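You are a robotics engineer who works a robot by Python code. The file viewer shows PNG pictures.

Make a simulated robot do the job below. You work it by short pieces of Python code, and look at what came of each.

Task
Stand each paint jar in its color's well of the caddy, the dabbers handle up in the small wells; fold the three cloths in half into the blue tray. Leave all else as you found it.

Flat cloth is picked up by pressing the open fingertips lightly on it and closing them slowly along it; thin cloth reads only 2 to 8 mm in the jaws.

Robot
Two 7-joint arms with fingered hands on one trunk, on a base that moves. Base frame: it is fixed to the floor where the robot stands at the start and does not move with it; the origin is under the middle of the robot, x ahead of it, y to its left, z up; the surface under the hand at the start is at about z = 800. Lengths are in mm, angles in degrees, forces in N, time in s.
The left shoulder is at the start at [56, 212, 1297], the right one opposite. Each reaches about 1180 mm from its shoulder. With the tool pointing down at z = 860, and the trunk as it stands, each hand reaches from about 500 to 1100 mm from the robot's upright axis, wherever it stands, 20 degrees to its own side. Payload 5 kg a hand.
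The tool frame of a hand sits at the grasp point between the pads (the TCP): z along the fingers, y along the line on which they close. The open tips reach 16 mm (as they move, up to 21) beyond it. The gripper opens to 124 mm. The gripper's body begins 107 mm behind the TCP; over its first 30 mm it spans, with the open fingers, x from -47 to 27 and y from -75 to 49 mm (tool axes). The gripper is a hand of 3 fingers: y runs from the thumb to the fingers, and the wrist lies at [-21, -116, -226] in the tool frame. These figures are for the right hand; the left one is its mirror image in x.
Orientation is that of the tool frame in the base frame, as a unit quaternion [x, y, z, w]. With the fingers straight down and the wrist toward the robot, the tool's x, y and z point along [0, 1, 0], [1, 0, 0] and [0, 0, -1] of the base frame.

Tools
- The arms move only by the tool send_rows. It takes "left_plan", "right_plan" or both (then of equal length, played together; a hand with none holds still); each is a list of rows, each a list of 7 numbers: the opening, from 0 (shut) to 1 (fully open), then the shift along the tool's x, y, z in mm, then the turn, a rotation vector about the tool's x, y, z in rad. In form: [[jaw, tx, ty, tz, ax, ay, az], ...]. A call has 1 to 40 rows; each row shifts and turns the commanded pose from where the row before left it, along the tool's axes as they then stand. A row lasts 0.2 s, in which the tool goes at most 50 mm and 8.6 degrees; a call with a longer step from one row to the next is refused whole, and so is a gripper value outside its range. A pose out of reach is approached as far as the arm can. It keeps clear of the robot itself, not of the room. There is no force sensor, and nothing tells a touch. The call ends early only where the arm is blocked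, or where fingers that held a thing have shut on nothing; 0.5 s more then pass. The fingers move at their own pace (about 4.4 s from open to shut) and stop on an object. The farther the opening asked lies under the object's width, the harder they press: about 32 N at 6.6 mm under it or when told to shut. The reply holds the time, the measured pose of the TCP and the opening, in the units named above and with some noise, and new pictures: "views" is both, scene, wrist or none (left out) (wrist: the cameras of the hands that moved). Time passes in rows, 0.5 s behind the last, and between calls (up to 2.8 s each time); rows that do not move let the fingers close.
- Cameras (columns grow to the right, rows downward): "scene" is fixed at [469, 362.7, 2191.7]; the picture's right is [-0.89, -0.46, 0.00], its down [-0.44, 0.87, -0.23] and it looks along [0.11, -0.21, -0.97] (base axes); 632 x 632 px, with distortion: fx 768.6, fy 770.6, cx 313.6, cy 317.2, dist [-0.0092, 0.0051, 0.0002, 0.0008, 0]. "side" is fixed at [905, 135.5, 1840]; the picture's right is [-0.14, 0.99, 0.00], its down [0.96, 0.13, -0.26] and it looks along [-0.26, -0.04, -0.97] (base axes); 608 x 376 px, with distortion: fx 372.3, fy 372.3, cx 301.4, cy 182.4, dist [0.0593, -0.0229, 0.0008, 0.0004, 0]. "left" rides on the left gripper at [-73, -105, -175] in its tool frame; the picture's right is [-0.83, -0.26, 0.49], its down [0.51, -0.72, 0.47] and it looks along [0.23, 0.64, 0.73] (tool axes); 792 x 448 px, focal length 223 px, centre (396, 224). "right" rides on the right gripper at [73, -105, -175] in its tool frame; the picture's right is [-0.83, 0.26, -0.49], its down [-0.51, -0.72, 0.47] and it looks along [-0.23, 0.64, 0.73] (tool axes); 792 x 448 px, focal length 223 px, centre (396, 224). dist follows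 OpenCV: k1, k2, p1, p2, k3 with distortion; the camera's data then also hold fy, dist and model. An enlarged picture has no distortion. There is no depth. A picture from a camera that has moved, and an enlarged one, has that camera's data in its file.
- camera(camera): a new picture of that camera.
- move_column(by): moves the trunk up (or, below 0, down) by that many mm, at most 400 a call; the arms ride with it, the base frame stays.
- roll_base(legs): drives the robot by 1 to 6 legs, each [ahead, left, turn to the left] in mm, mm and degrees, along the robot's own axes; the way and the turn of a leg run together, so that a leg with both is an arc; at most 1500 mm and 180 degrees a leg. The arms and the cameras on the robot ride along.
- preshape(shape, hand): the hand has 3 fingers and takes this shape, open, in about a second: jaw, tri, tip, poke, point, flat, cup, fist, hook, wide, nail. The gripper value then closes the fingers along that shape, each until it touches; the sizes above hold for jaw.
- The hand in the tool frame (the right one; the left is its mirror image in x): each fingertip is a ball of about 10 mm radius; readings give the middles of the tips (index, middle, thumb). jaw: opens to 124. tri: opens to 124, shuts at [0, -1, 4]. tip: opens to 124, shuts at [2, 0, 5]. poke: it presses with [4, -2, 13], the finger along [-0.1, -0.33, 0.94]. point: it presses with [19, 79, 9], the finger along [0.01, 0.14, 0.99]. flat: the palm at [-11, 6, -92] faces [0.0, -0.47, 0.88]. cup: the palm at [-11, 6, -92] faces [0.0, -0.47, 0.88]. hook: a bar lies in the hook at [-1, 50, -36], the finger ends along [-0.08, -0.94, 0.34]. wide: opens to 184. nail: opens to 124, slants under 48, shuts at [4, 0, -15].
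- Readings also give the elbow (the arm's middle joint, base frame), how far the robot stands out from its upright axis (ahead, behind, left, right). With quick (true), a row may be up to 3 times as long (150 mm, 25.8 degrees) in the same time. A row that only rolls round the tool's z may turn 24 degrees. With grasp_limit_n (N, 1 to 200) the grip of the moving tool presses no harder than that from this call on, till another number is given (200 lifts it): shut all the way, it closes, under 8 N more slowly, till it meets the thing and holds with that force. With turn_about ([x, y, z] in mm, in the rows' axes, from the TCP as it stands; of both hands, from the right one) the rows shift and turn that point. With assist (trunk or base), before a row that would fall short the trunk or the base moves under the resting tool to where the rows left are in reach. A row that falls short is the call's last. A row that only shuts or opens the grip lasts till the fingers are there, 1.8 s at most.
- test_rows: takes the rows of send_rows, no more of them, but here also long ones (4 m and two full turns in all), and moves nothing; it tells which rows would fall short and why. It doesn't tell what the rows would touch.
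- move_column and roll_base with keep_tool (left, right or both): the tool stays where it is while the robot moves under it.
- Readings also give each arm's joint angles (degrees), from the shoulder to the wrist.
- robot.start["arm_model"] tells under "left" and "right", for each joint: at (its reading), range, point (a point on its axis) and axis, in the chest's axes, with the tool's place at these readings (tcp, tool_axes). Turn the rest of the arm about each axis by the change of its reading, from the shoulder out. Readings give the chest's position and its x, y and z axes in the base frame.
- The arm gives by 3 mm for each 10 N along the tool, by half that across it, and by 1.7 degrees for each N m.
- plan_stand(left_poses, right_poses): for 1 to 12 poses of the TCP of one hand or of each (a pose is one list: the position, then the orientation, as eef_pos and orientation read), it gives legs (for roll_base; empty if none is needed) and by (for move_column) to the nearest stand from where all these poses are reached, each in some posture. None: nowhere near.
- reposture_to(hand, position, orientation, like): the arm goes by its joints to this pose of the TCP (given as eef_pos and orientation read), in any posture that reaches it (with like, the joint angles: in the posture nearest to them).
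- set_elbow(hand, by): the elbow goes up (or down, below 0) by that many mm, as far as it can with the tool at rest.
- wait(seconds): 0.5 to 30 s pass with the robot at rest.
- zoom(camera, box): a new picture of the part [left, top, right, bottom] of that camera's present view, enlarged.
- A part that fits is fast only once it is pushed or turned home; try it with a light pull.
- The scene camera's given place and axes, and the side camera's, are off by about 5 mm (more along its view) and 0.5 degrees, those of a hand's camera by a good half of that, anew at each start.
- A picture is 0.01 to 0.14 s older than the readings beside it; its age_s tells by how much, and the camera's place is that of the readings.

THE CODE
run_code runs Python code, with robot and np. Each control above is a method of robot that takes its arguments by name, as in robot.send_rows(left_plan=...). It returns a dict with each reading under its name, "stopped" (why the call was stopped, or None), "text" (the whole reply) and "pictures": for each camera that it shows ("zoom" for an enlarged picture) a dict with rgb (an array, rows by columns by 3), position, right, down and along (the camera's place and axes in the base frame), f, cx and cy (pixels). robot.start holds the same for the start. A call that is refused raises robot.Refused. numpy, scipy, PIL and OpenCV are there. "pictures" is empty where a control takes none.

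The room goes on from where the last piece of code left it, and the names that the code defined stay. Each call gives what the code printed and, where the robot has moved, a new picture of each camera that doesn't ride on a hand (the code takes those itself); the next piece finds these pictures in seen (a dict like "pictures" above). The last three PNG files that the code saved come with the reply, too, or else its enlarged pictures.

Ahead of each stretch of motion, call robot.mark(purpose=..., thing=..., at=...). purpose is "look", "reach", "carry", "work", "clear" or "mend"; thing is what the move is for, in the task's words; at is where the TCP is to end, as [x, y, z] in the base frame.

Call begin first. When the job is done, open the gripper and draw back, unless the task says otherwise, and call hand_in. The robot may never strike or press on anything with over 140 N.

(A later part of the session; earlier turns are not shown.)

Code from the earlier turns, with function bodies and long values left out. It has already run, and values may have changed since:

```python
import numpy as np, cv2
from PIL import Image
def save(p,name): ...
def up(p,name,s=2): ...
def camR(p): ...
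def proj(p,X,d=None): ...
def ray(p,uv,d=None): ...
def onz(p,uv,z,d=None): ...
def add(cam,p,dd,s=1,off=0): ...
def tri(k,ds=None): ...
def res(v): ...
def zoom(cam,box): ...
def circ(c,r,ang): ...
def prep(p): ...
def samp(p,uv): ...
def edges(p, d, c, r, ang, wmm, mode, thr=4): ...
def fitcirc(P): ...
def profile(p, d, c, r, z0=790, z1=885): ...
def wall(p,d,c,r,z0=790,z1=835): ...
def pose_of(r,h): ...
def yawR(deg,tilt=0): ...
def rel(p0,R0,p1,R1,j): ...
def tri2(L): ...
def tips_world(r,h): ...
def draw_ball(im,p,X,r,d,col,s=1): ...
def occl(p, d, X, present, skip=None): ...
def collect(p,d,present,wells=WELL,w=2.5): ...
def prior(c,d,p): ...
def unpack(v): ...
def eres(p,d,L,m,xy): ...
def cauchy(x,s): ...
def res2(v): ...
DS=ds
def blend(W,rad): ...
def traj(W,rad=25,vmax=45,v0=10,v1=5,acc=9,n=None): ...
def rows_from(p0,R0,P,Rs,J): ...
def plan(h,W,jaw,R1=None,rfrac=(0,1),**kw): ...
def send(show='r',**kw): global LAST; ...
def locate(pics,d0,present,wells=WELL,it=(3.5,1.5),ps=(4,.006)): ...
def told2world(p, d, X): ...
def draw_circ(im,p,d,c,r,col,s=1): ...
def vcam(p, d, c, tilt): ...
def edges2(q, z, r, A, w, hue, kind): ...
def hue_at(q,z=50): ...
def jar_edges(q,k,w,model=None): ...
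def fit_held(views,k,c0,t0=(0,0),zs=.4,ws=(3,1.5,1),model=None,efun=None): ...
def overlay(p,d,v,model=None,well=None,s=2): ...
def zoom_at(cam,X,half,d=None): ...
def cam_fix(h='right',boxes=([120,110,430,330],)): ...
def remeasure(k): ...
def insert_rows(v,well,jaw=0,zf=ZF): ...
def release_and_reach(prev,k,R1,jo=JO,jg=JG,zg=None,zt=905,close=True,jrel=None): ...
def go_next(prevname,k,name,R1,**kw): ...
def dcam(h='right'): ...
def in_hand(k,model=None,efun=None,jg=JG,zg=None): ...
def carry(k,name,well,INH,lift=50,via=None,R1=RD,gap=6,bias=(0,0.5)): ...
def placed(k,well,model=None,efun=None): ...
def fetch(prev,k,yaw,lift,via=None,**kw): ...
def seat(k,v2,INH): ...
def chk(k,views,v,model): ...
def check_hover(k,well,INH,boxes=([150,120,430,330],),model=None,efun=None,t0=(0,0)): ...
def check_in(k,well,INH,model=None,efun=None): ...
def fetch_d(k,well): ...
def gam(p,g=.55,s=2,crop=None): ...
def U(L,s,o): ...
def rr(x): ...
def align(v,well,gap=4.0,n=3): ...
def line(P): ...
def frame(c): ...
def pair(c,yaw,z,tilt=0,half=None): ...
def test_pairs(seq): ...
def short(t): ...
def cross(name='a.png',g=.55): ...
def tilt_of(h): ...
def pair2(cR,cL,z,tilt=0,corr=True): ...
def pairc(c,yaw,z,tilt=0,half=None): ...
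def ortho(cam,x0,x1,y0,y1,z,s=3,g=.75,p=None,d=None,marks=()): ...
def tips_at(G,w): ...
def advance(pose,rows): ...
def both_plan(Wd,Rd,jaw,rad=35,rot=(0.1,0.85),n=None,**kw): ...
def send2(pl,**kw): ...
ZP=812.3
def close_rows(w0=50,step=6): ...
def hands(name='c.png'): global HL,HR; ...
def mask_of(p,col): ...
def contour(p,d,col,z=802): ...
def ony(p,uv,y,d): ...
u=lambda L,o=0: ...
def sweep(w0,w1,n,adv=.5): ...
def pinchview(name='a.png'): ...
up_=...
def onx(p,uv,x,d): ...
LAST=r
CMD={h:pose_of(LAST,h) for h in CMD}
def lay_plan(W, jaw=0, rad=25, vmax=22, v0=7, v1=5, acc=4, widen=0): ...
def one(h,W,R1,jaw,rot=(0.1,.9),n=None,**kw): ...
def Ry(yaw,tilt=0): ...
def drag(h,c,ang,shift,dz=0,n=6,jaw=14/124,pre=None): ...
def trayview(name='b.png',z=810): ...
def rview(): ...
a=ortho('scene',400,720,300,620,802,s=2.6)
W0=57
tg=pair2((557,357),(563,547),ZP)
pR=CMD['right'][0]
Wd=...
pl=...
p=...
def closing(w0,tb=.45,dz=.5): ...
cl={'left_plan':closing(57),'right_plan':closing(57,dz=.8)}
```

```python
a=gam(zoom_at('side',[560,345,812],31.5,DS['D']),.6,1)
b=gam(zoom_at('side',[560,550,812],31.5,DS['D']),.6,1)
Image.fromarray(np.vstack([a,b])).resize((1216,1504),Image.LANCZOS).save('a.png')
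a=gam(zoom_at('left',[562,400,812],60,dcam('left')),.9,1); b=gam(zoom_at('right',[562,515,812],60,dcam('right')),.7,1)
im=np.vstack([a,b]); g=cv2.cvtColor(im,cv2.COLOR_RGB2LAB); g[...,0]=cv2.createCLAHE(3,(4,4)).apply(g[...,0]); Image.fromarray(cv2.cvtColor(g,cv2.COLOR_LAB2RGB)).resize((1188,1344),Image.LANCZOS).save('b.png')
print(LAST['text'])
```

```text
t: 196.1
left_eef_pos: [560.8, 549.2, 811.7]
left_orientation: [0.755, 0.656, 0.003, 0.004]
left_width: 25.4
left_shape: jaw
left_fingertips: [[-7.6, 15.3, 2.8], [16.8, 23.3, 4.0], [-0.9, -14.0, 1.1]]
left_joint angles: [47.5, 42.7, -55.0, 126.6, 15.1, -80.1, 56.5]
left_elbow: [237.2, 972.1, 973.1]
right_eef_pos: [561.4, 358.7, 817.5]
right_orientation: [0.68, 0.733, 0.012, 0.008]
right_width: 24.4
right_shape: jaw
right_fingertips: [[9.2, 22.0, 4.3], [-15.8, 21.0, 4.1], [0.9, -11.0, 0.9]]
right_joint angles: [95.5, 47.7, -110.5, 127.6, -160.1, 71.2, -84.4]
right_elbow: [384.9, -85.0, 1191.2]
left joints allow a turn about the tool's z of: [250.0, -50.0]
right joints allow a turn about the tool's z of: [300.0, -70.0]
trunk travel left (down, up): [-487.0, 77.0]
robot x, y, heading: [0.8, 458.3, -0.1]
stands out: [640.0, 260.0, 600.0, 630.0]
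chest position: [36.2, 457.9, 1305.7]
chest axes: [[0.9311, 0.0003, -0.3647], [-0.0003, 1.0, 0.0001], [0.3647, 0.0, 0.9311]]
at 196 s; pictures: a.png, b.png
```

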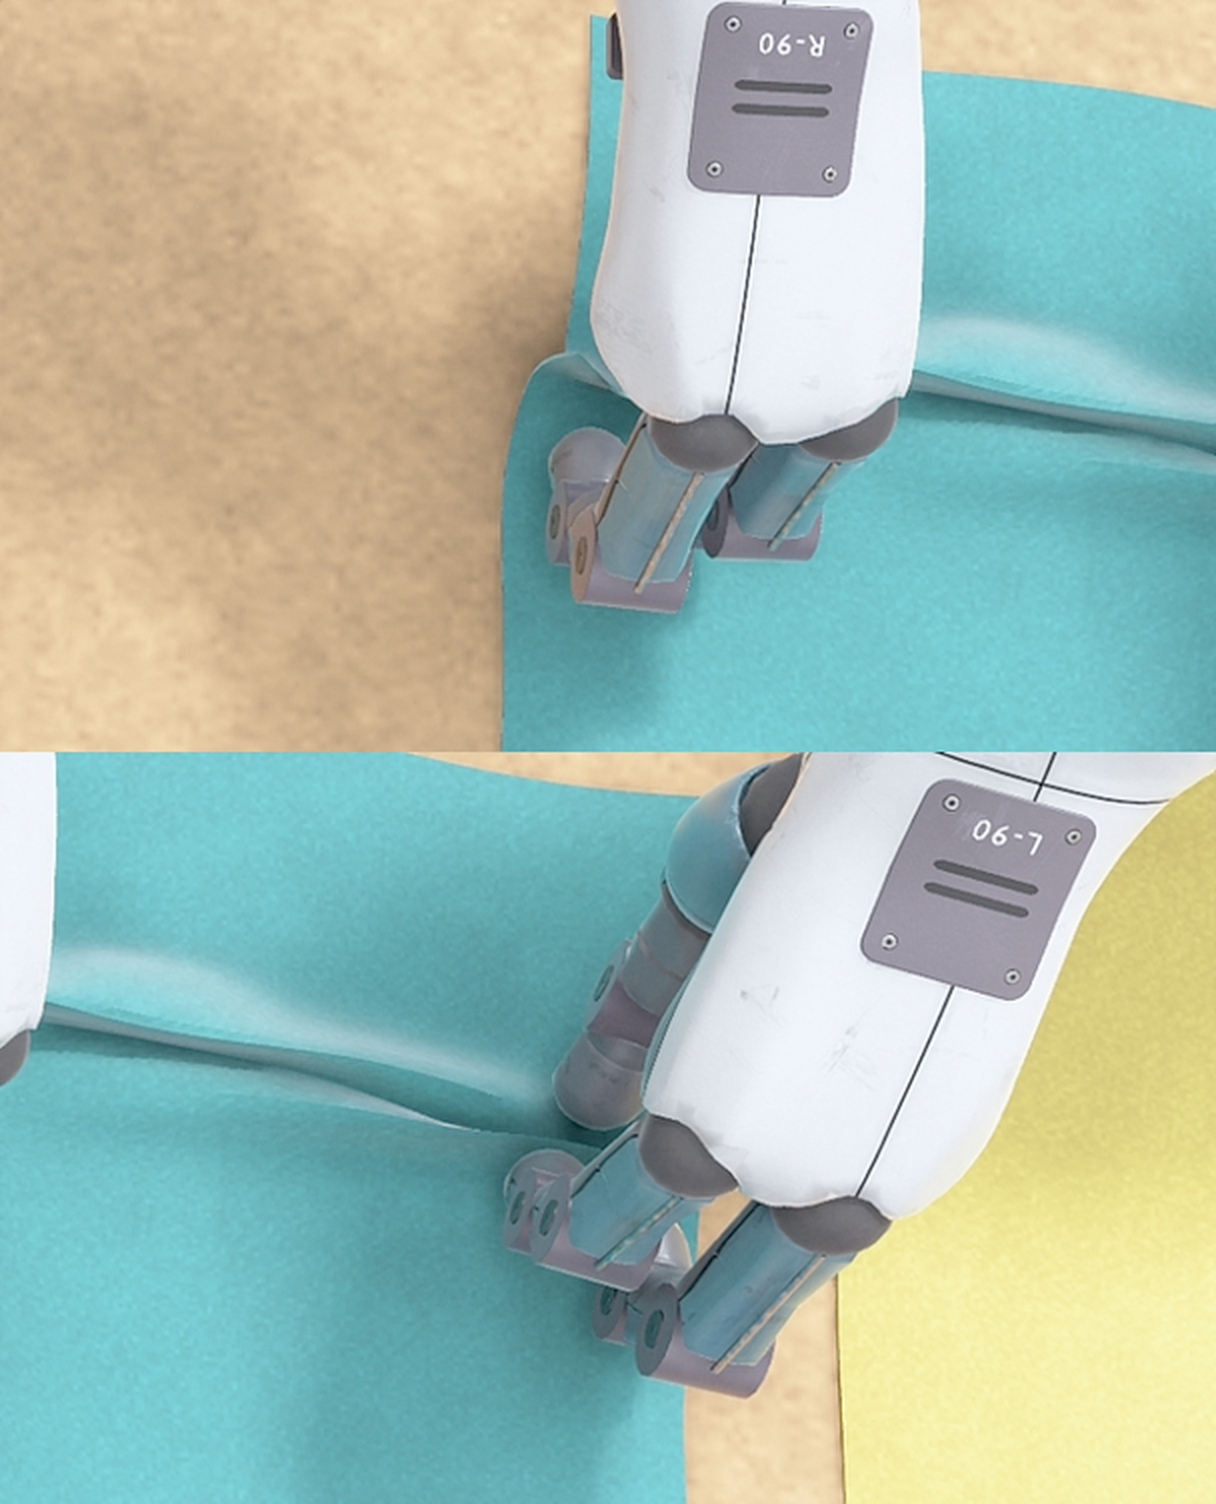

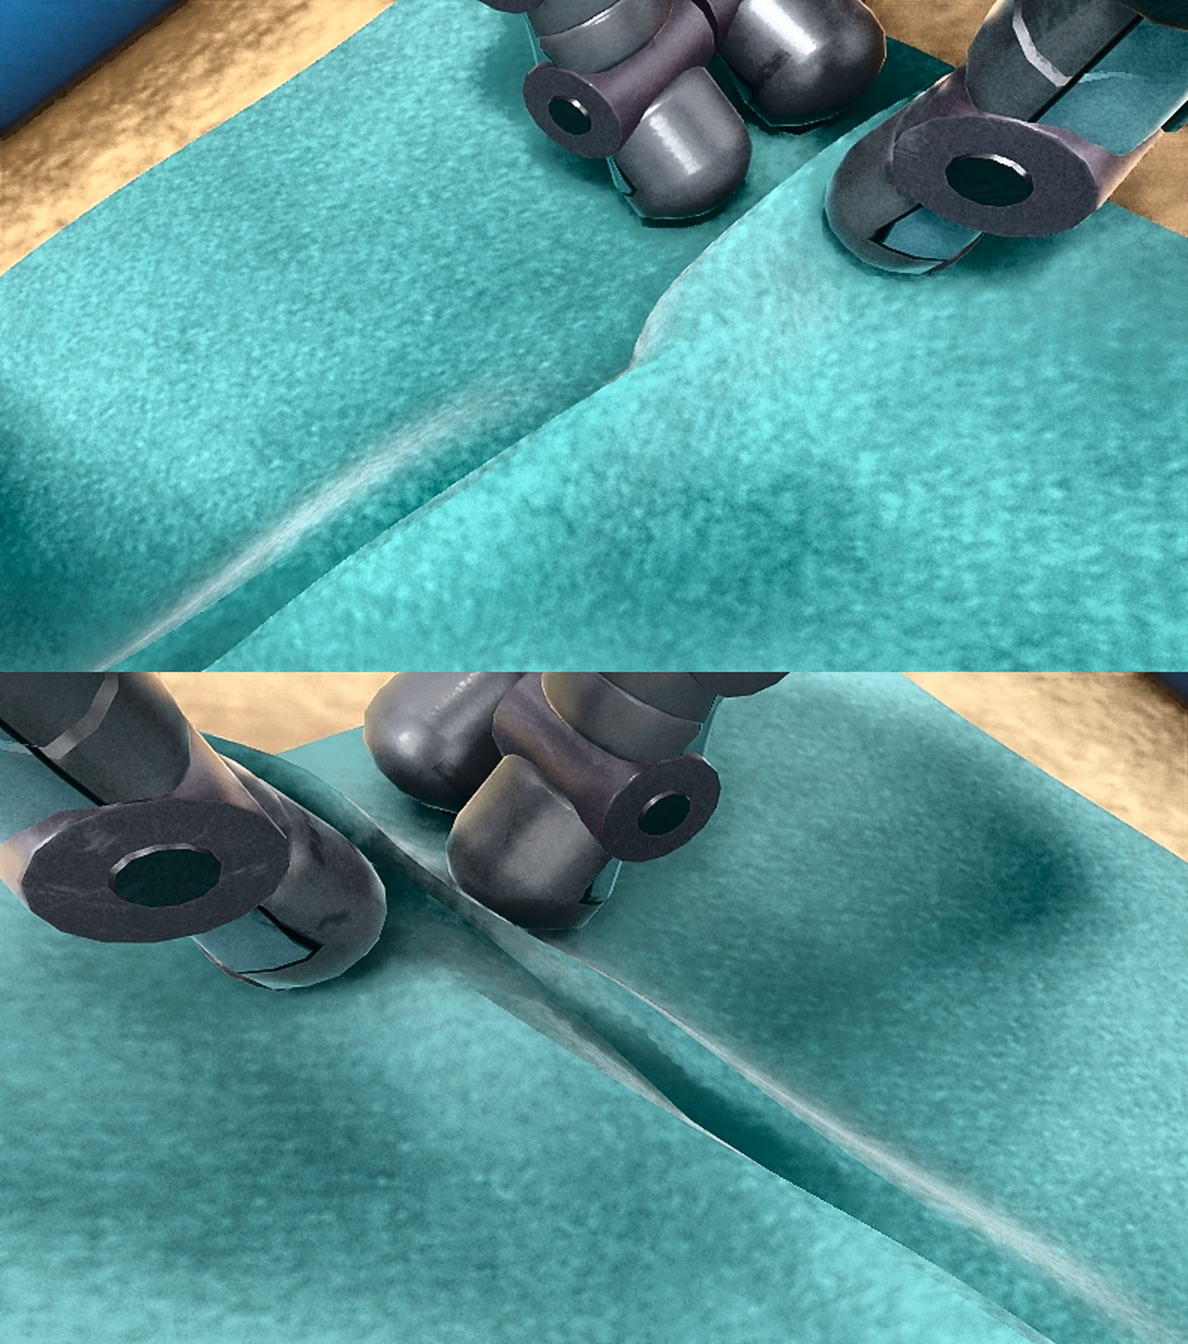

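```python
z0=[0,0,0,0,0,0,0]
r=send2({'left_plan':[z0]*4,'right_plan':[z0]*4},views='none',grasp_limit_n=20)
def clahe(im):
    g=cv2.cvtColor(im,cv2.COLOR_RGB2LAB); g[...,0]=cv2.createCLAHE(2,(4,4)).apply(g[...,0]); return cv2.cvtColor(g,cv2.COLOR_LAB2RGB)
def pv():
    pinchview(); Image.fromarray(clahe(np.array(Image.open('a.png')))).save('a.png')
pv()
Image.fromarray(np.hstack([ortho('side',410,720,300,620,802,s=2.6),ortho('scene',410,720,300,620,802,s=2.6)])).save('b.png')
```

```text
left t 197.6 [559.4, 549.2, 811.5] [0.754, 0.657, 0.0, 0.004] w 9.5 [[-8.3, 10.7, 4.2], [14.1, 10.5, 2.0], [-0.3, -6.9, 1.5]] elb [237.2, 972.1, 973.1] stopped: None
right t 197.6 [560.3, 359.2, 817.1] [0.679, 0.734, 0.009, 0.006] w 10.5 [[8.1, 11.1, 2.3], [-16.4, 12.2, 2.6], [1.3, -1.1, -1.0]] elb [386.0, -84.9, 1191.0] stopped: None
   left measured - commanded [0.9 0.2 3.6] turn [-0.2  -0.3   0.06]
   right measured - commanded [1.8 2.2 3.4] turn [-0.57  0.2  -0.27]
at 198 s; pictures: scene, side, a.png, b.png
```

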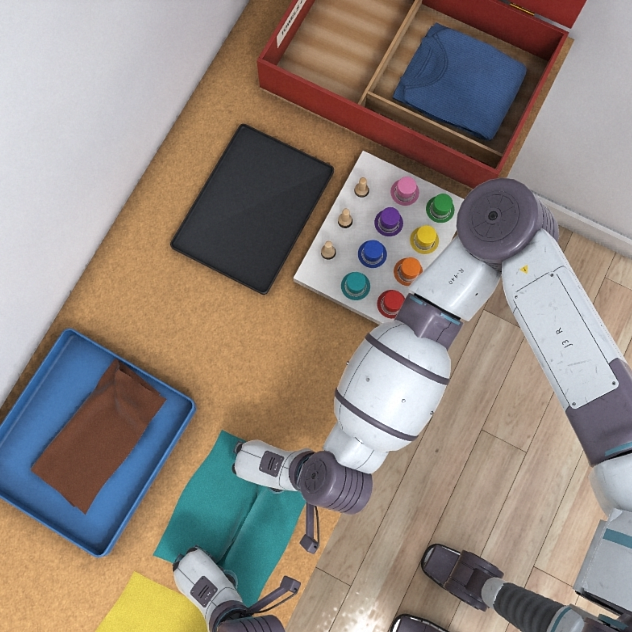

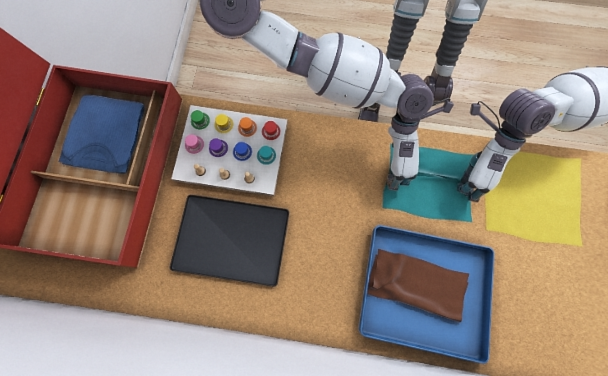

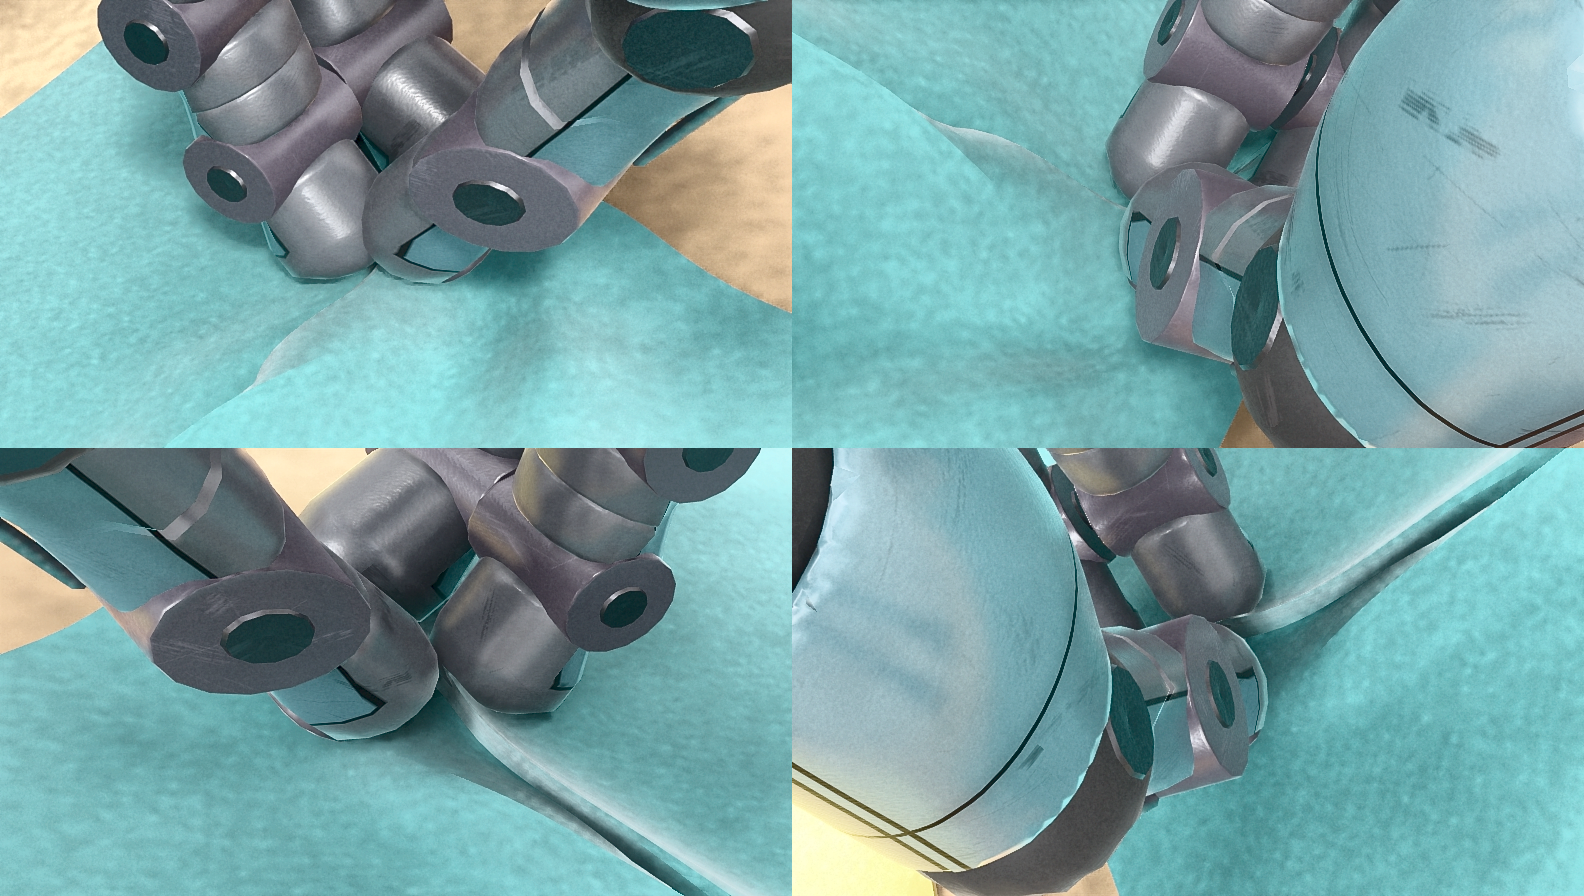

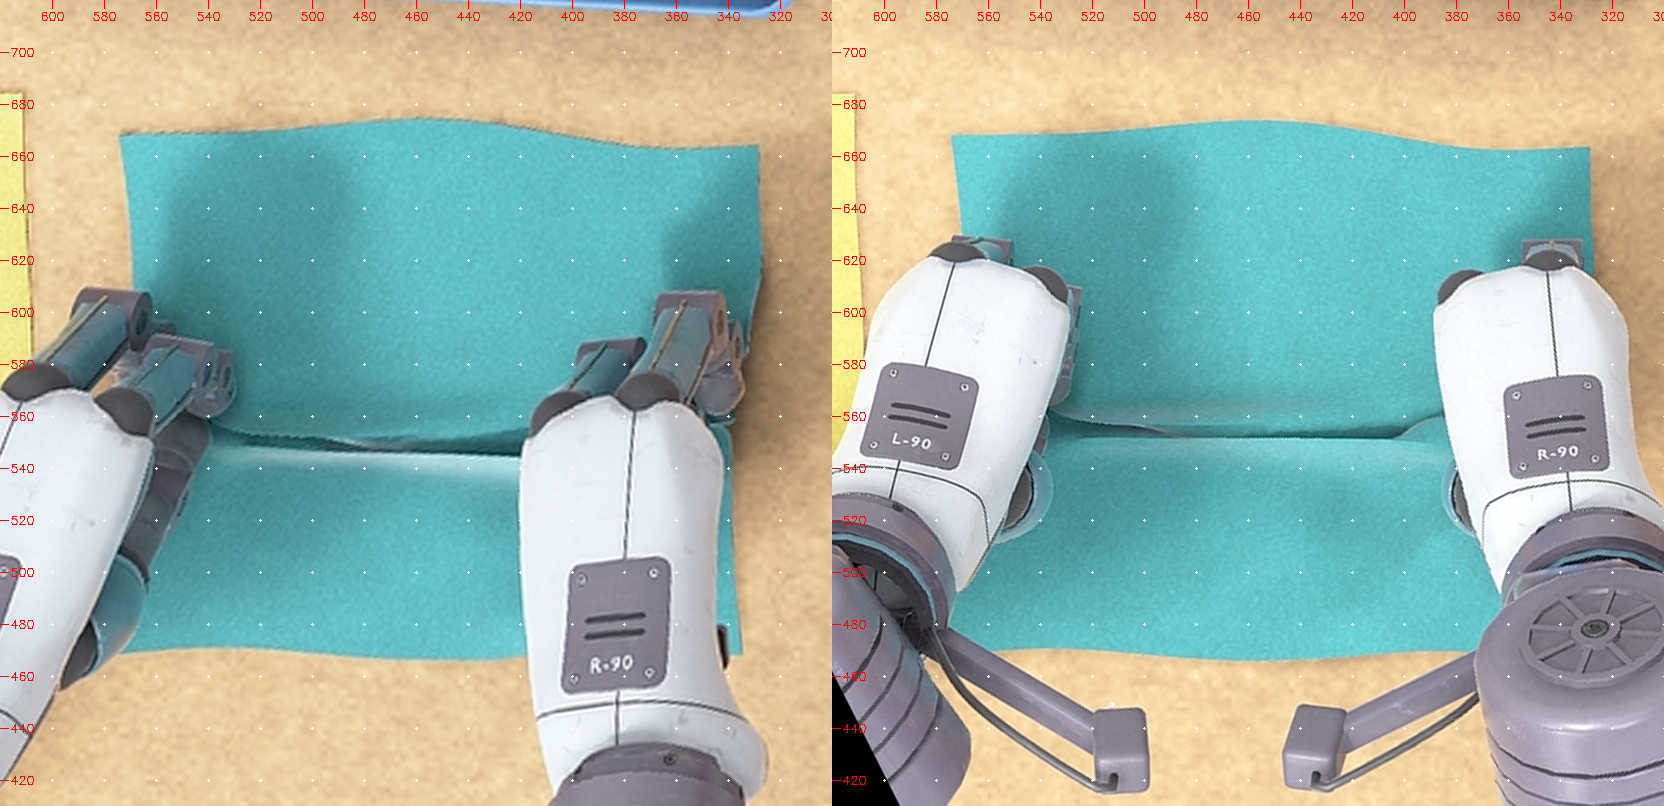

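```python
robot.mark(purpose='carry',thing='teal cloth',at=[558.5,357,844])
r=send2({'left_plan':up_,'right_plan':up_},views='none',grasp_limit_n=14)
hands(); pv()
Image.fromarray(np.hstack([ortho('side',410,720,300,620,802,s=2.6),ortho('scene',410,720,300,620,802,s=2.6)])).save('b.png')
```

```text
left t 199.4 [558.2, 549.8, 838.4] [0.754, 0.657, 0.0, 0.001] w 5.5 [[-8.2, 9.7, 4.4], [15.1, 8.5, 3.7], [-1.4, -8.4, 1.9]] elb [244.8, 972.9, 978.0] stopped: None
right t 199.4 [558.3, 357.2, 844.1] [0.679, 0.734, 0.006, 0.005] w 4.4 [[8.8, 10.6, 3.9], [-15.2, 9.2, 3.1], [0.5, -2.5, 0.9]] elb [383.8, -91.1, 1205.0] stopped: None
   left measured - commanded [-0.22  0.79  0.5 ] turn [ 0.06 -0.08  0.06]
   right measured - commanded [0.14 0.22 0.4 ] turn [-0.24  0.05 -0.27]
at 199 s; pictures: scene, side, c.png, a.png, b.png
```

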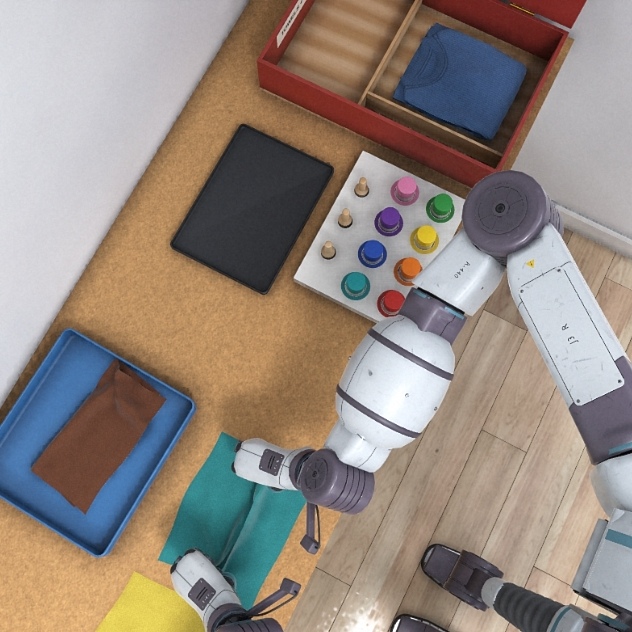

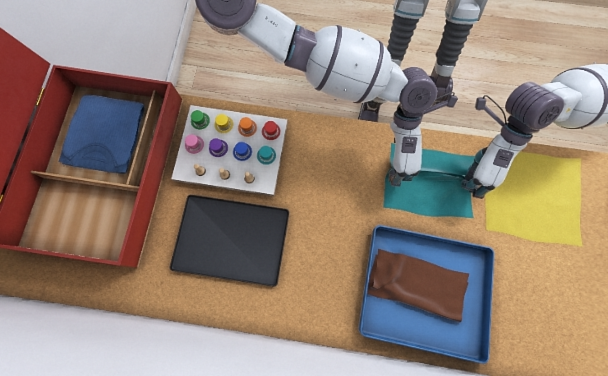

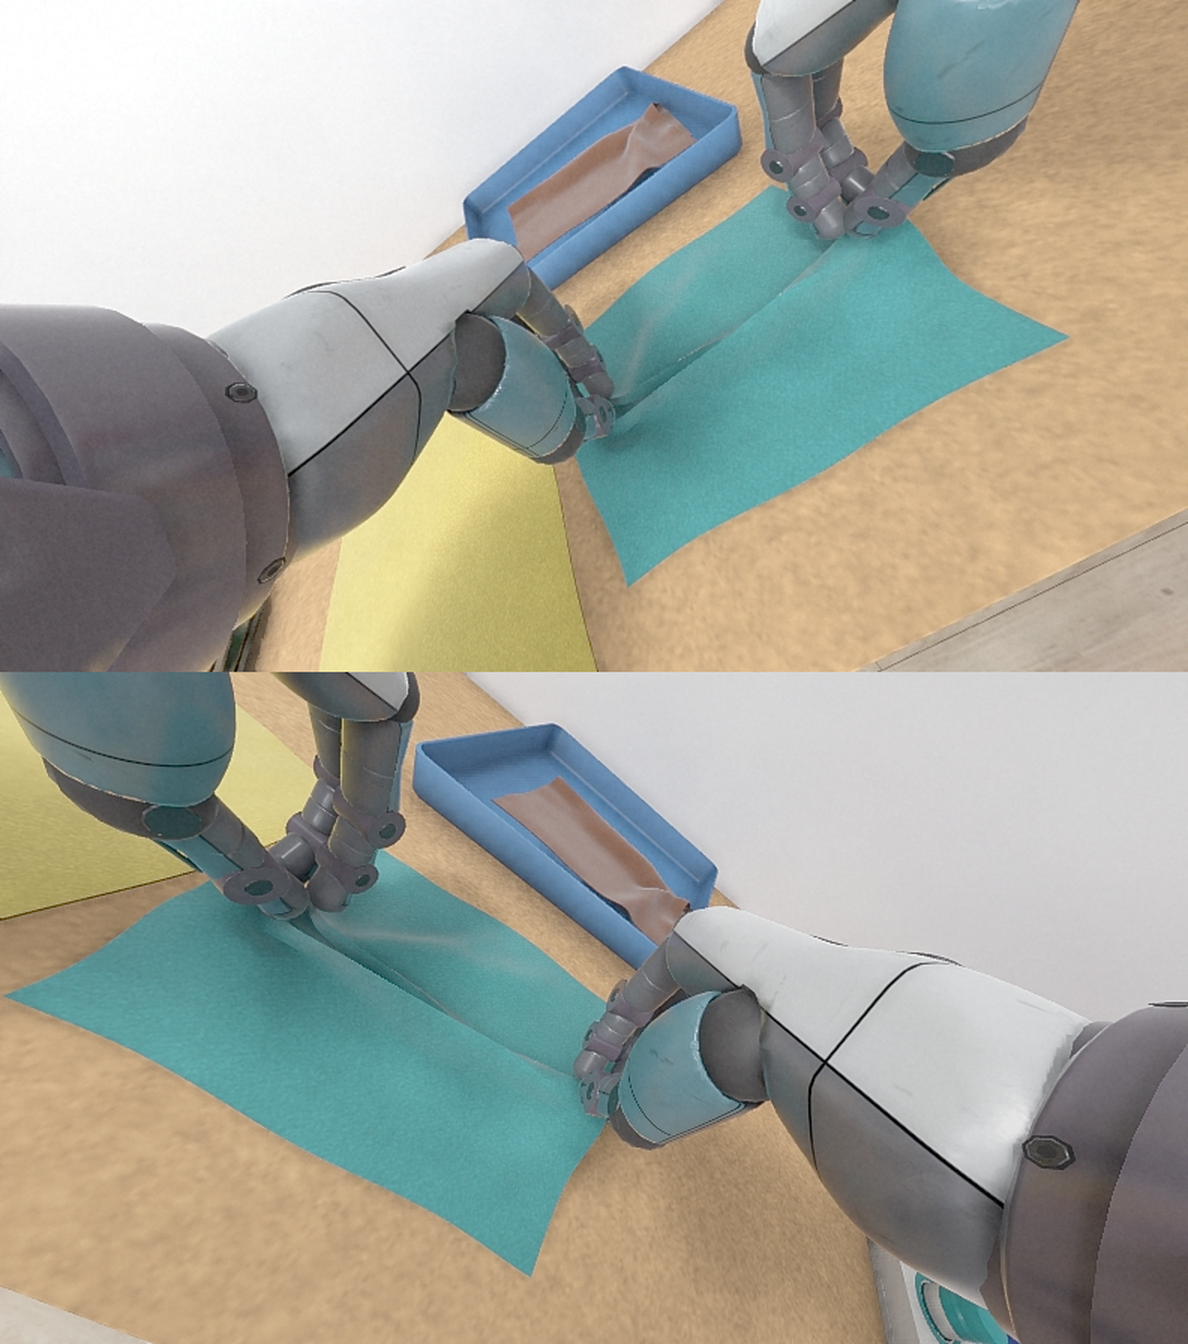

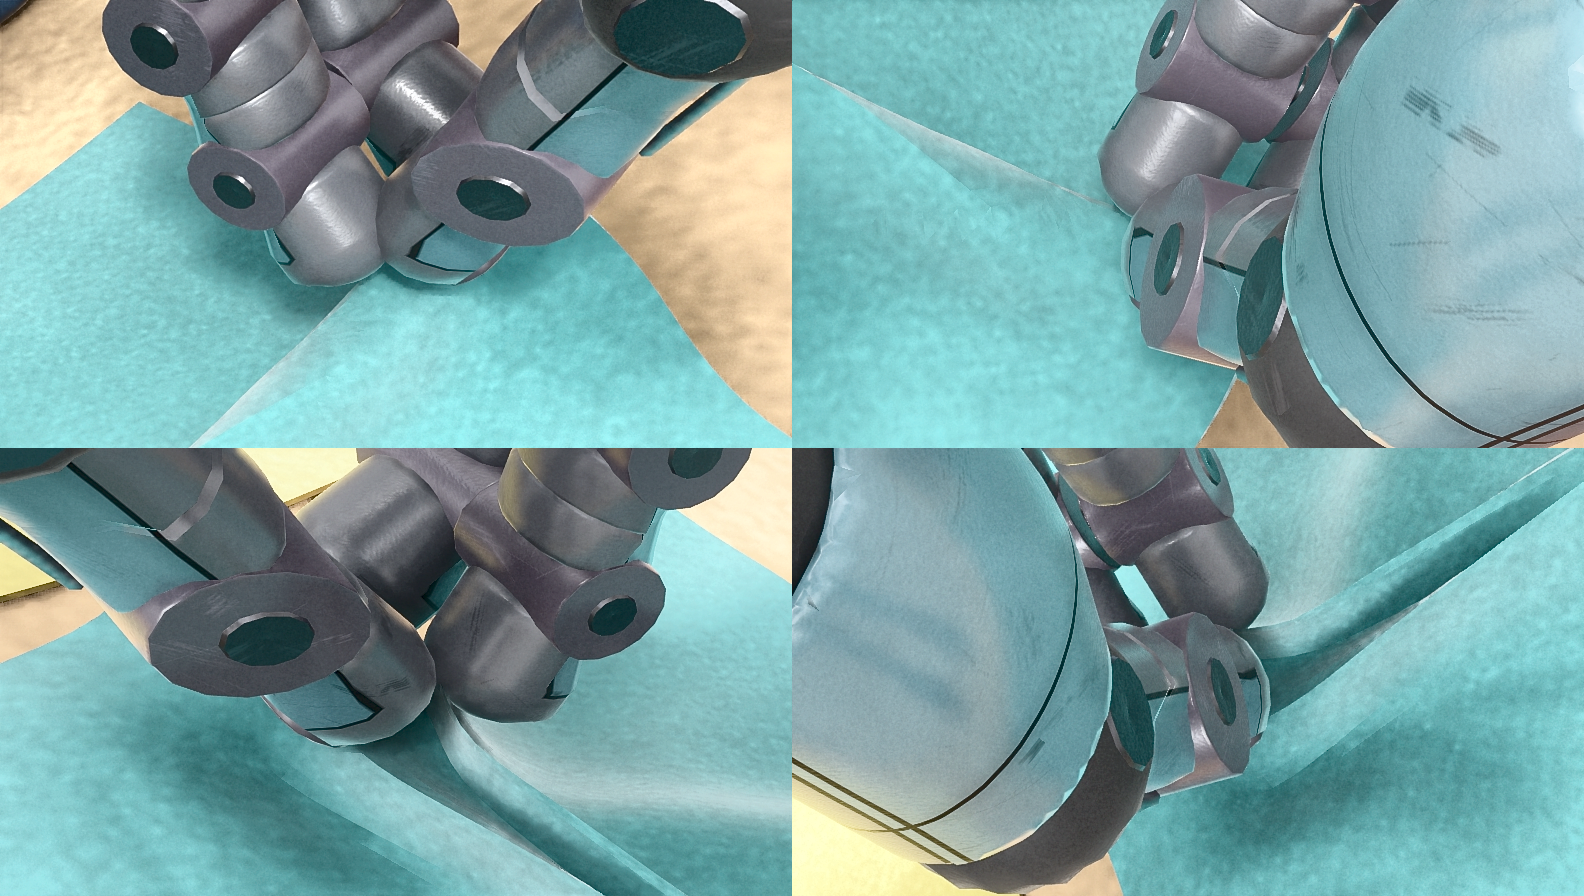

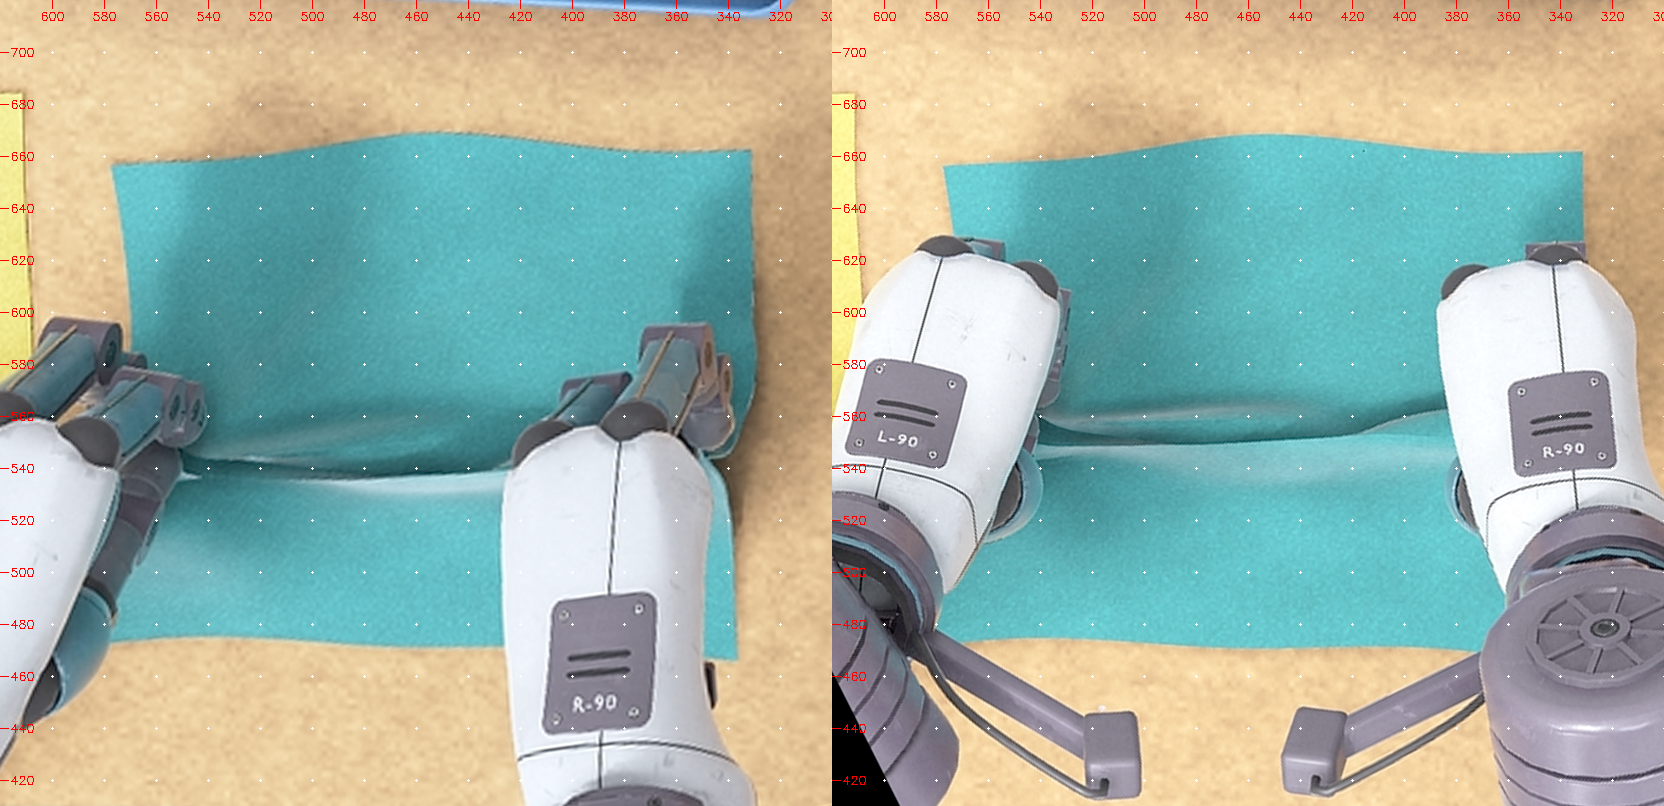

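```python
pl=lay_plan([(562,452,935,-1.8,0),(610,454,1003,-2,0),(766,458,1003,-3,0)],rad=40,vmax=24,v0=7,v1=4,acc=3.5)
print(short(robot.test_rows(**pl)['text']))
robot.mark(purpose='carry',thing='teal cloth',at=[762,363,1005])
r=send2(pl,views='none')
hands()
a=gam(zoom_at('side',[770,458,930],65,DS['D']),.7,1); b=gam(zoom_at('scene',[770,458,930],100,DS['S']),.7,1)
Image.fromarray(a).resize((1216,752),Image.LANCZOS).save('a.png'); Image.fromarray(b).resize((948,948),Image.LANCZOS).save('b.png')
```

```text
from [559.79 451.99 841.65] -1.8855733652170283 0.3977732785191702 18 rows
every row is in reach
left t 201.2 [577.2, 550.5, 955.2] [0.753, 0.657, -0.005, -0.003] w 5.5 [[-8.2, 9.7, 4.4], [15.1, 8.5, 3.7], [-1.4, -8.4, 1.9]] elb [303.0, 962.2, 1010.0] stopped: stopped in row 7 (right hand): the held thing left the tool; the commanded pose is now the measured one
right t 201.2 [577.9, 358.2, 960.0] [0.679, 0.734, 0.003, 0.003] w 0.0 [[7.2, 6.9, 4.4], [-15.0, 6.5, 3.7], [-0.7, -4.8, 3.4]] elb [385.8, -99.9, 1270.2] stopped: stopped in row 7 (right hand): the held thing left the tool; the commanded pose is now the measured one
t: 201.2
left_eef_pos: [577.2, 550.5, 955.2]
left_orientation: [0.753, 0.657, -0.005, -0.003]
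left_width: 5.5
left_shape: jaw
left_fingertips: [[-8.2, 9.7, 4.4], [15.1, 8.5, 3.7], [-1.4, -8.4, 1.9]]
left_joint angles: [58.5, 40.7, -47.8, 132.6, 29.5, -95.4, 54.2]
left_elbow: [303.0, 962.2, 1010.0]
right_eef_pos: [577.9, 358.2, 960.0]
right_orientation: [0.679, 0.734, 0.003, 0.003]
right_width: 0.0
right_shape: jaw
right_fingertips: [[7.2, 6.9, 4.4], [-15.0, 6.5, 3.7], [-0.7, -4.8, 3.4]]
right_joint angles: [107.8, 50.3, -103.5, 133.5, -141.2, 76.2, -91.7]
right_elbow: [385.8, -99.9, 1270.2]
left joints allow a turn about the tool's z of: [240.0, -30.0]
right joints allow a turn about the tool's z of: [290.0, -60.0]
trunk travel left (down, up): [-487.0, 76.0]
robot x, y, heading: [0.8, 458.3, -0.1]
stands out: [640.0, 260.0, 600.0, 640.0]
chest position: [36.6, 457.9, 1306.0]
chest axes: [[0.9313, 0.0003, -0.3644], [-0.0003, 1.0, 0.0], [0.3644, 0.0001, 0.9313]]
stopped in row 7 (right hand): the held thing left the tool; the commanded pose is now the measured one
   left measured - commanded [-189.28   -4.44  -44.05] turn [ 0.39 -0.17 -1.13]
   right measured - commanded [-184.62   -4.86  -45.05] turn [-0.23 -0.05 -1.38]
at 202 s; pictures: scene, side, c.png, a.png, b.png
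```

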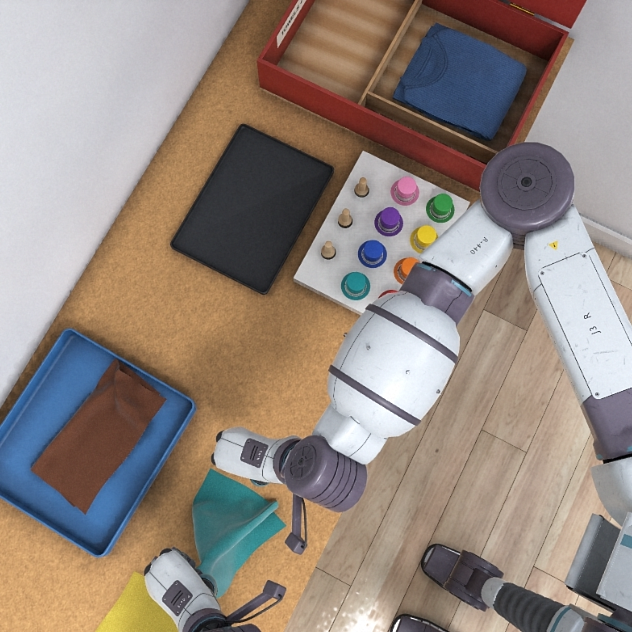

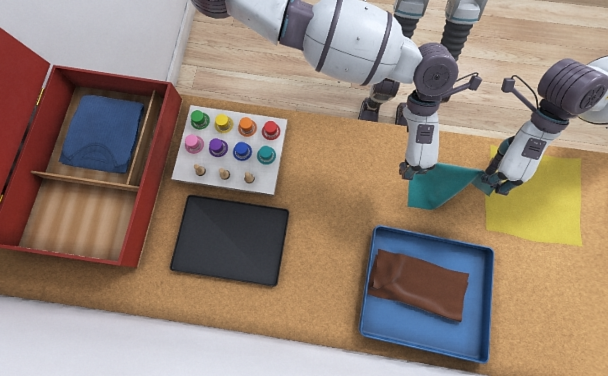

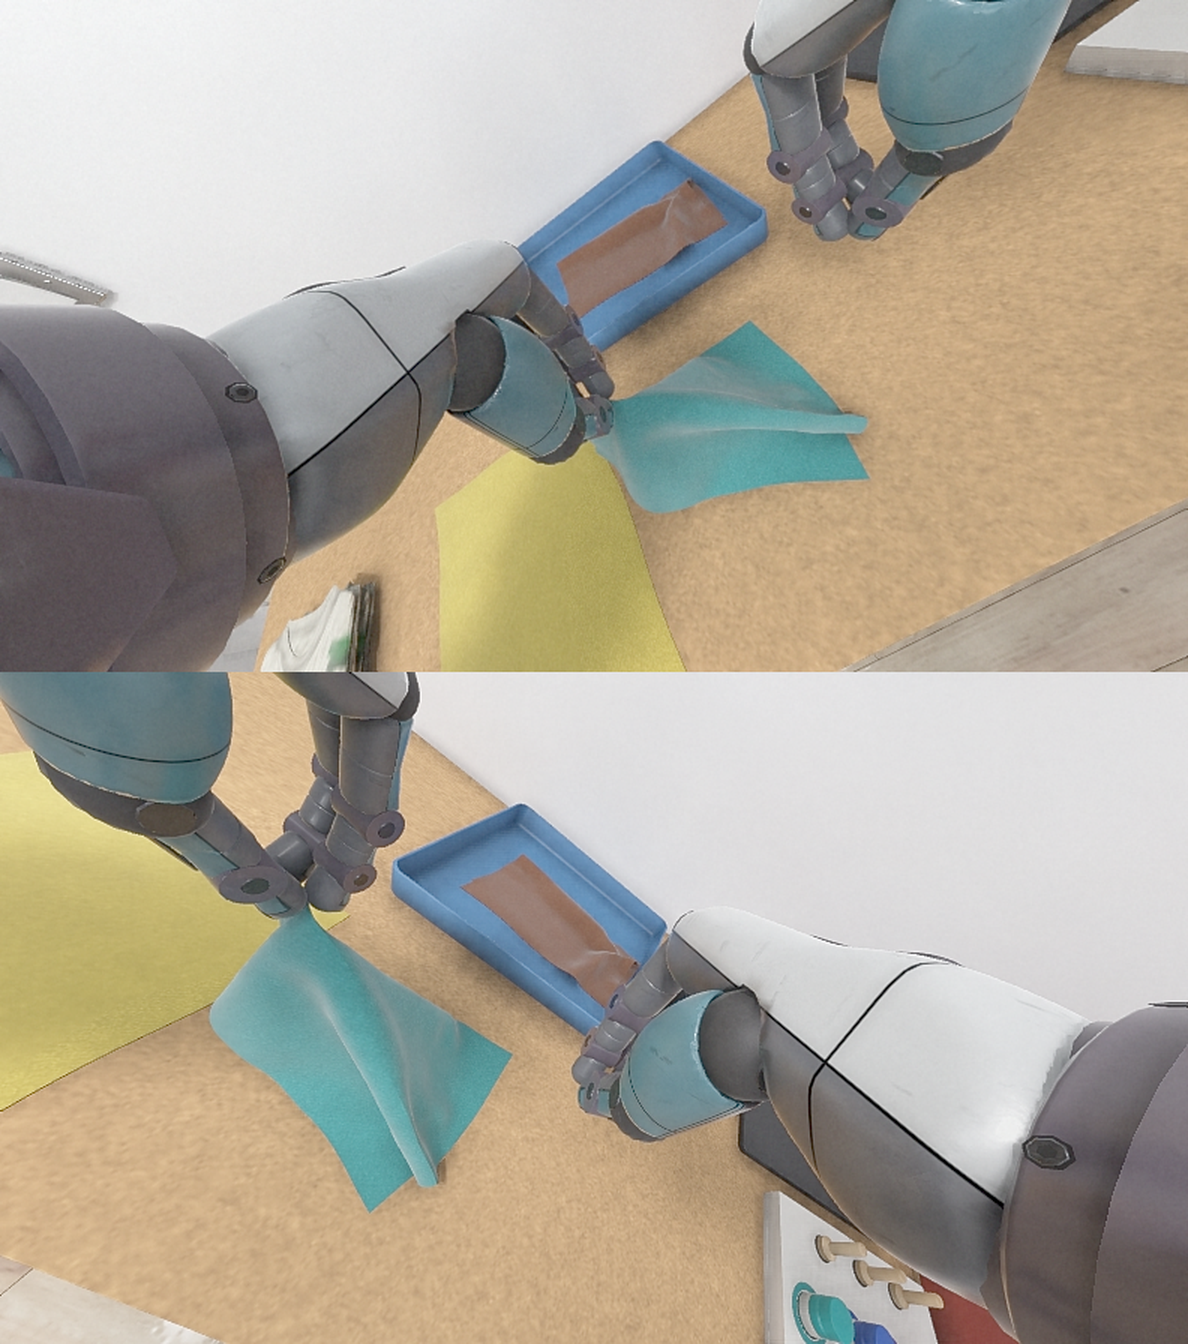

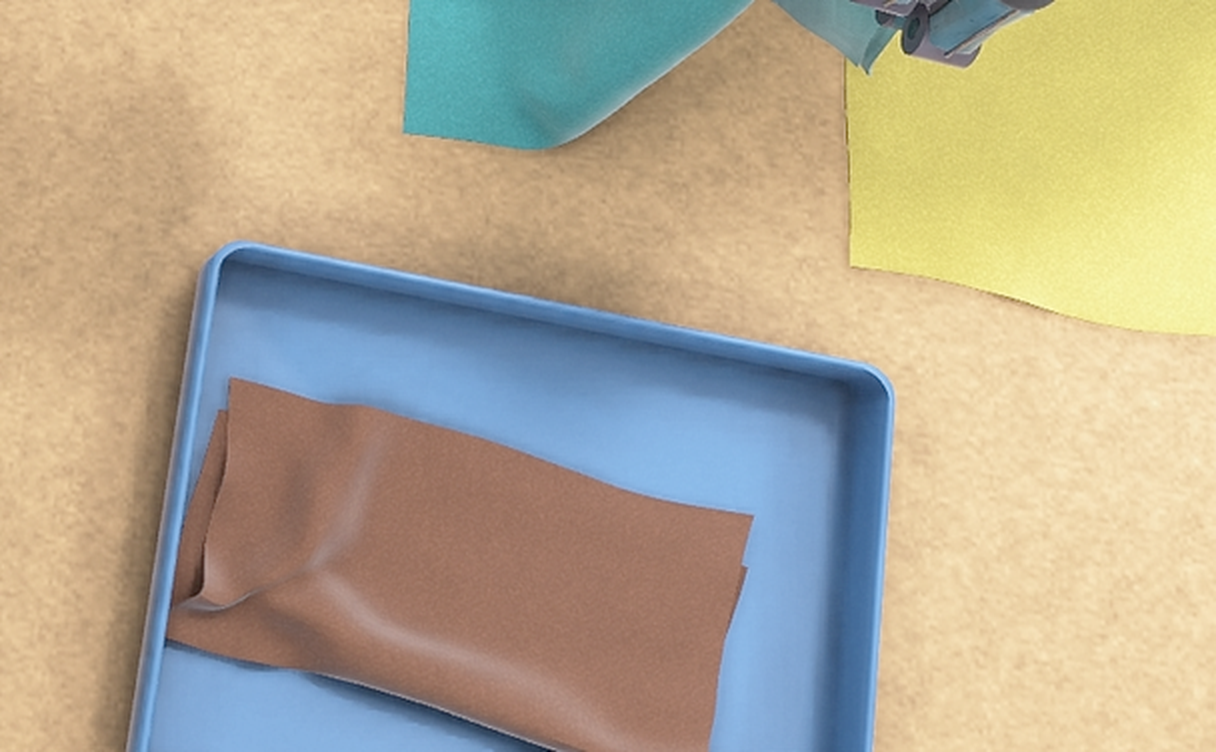

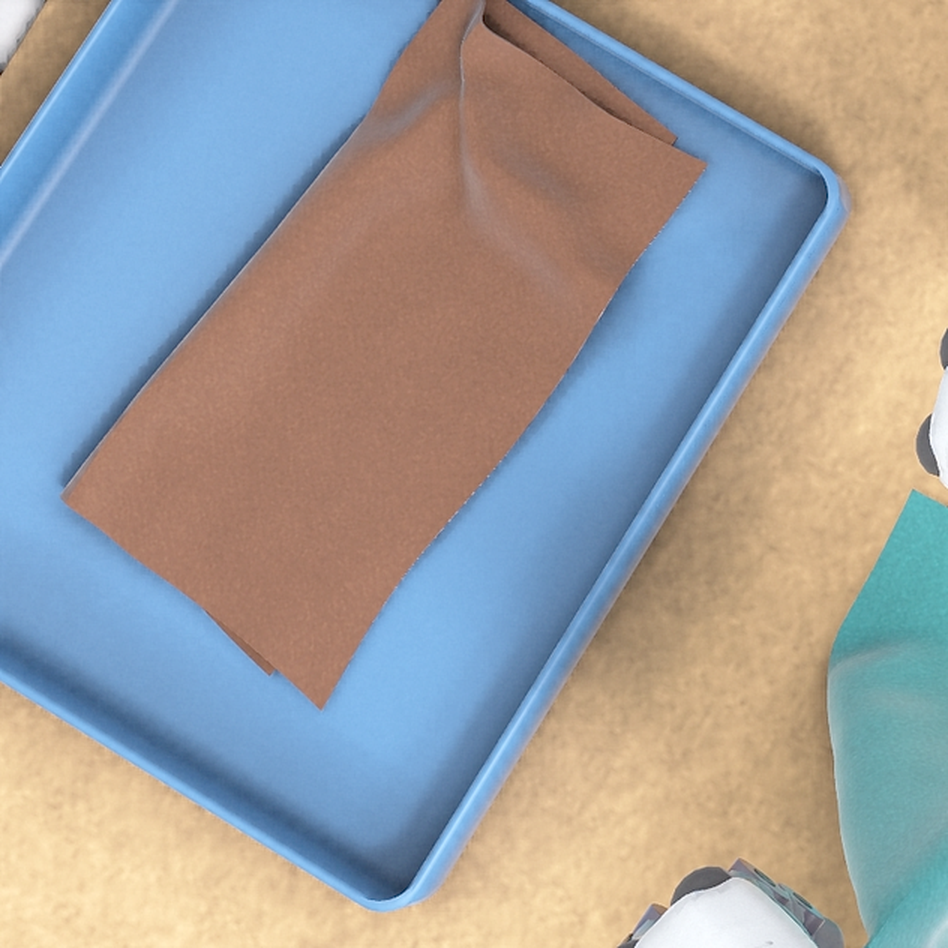

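```python
CMD={h:pose_of(LAST,h) for h in CMD}
PS=zoom_at('scene',[570,460,830],75,DS['S']); PD=zoom_at('side',[570,460,830],45,DS['D'])
PL=zoom_at('left',[550,420,815],62,dcam('left')); PR=zoom_at('right',[560,460,840],105,dcam('right'))
Image.fromarray(clahe(gam(PS,.8,2))).save('a.png')
Image.fromarray(np.vstack([clahe(gam(PL,.8,1)),clahe(gam(PR,.8,1))])).resize((1584,1792),Image.LANCZOS).save('b.png')
Image.fromarray(np.hstack([ortho('side',410,720,320,640,802,s=2.6),ortho('scene',410,720,320,640,802,s=2.6)])).save('c.png')
```

```text
at 202 s; pictures: a.png, b.png, c.png
```

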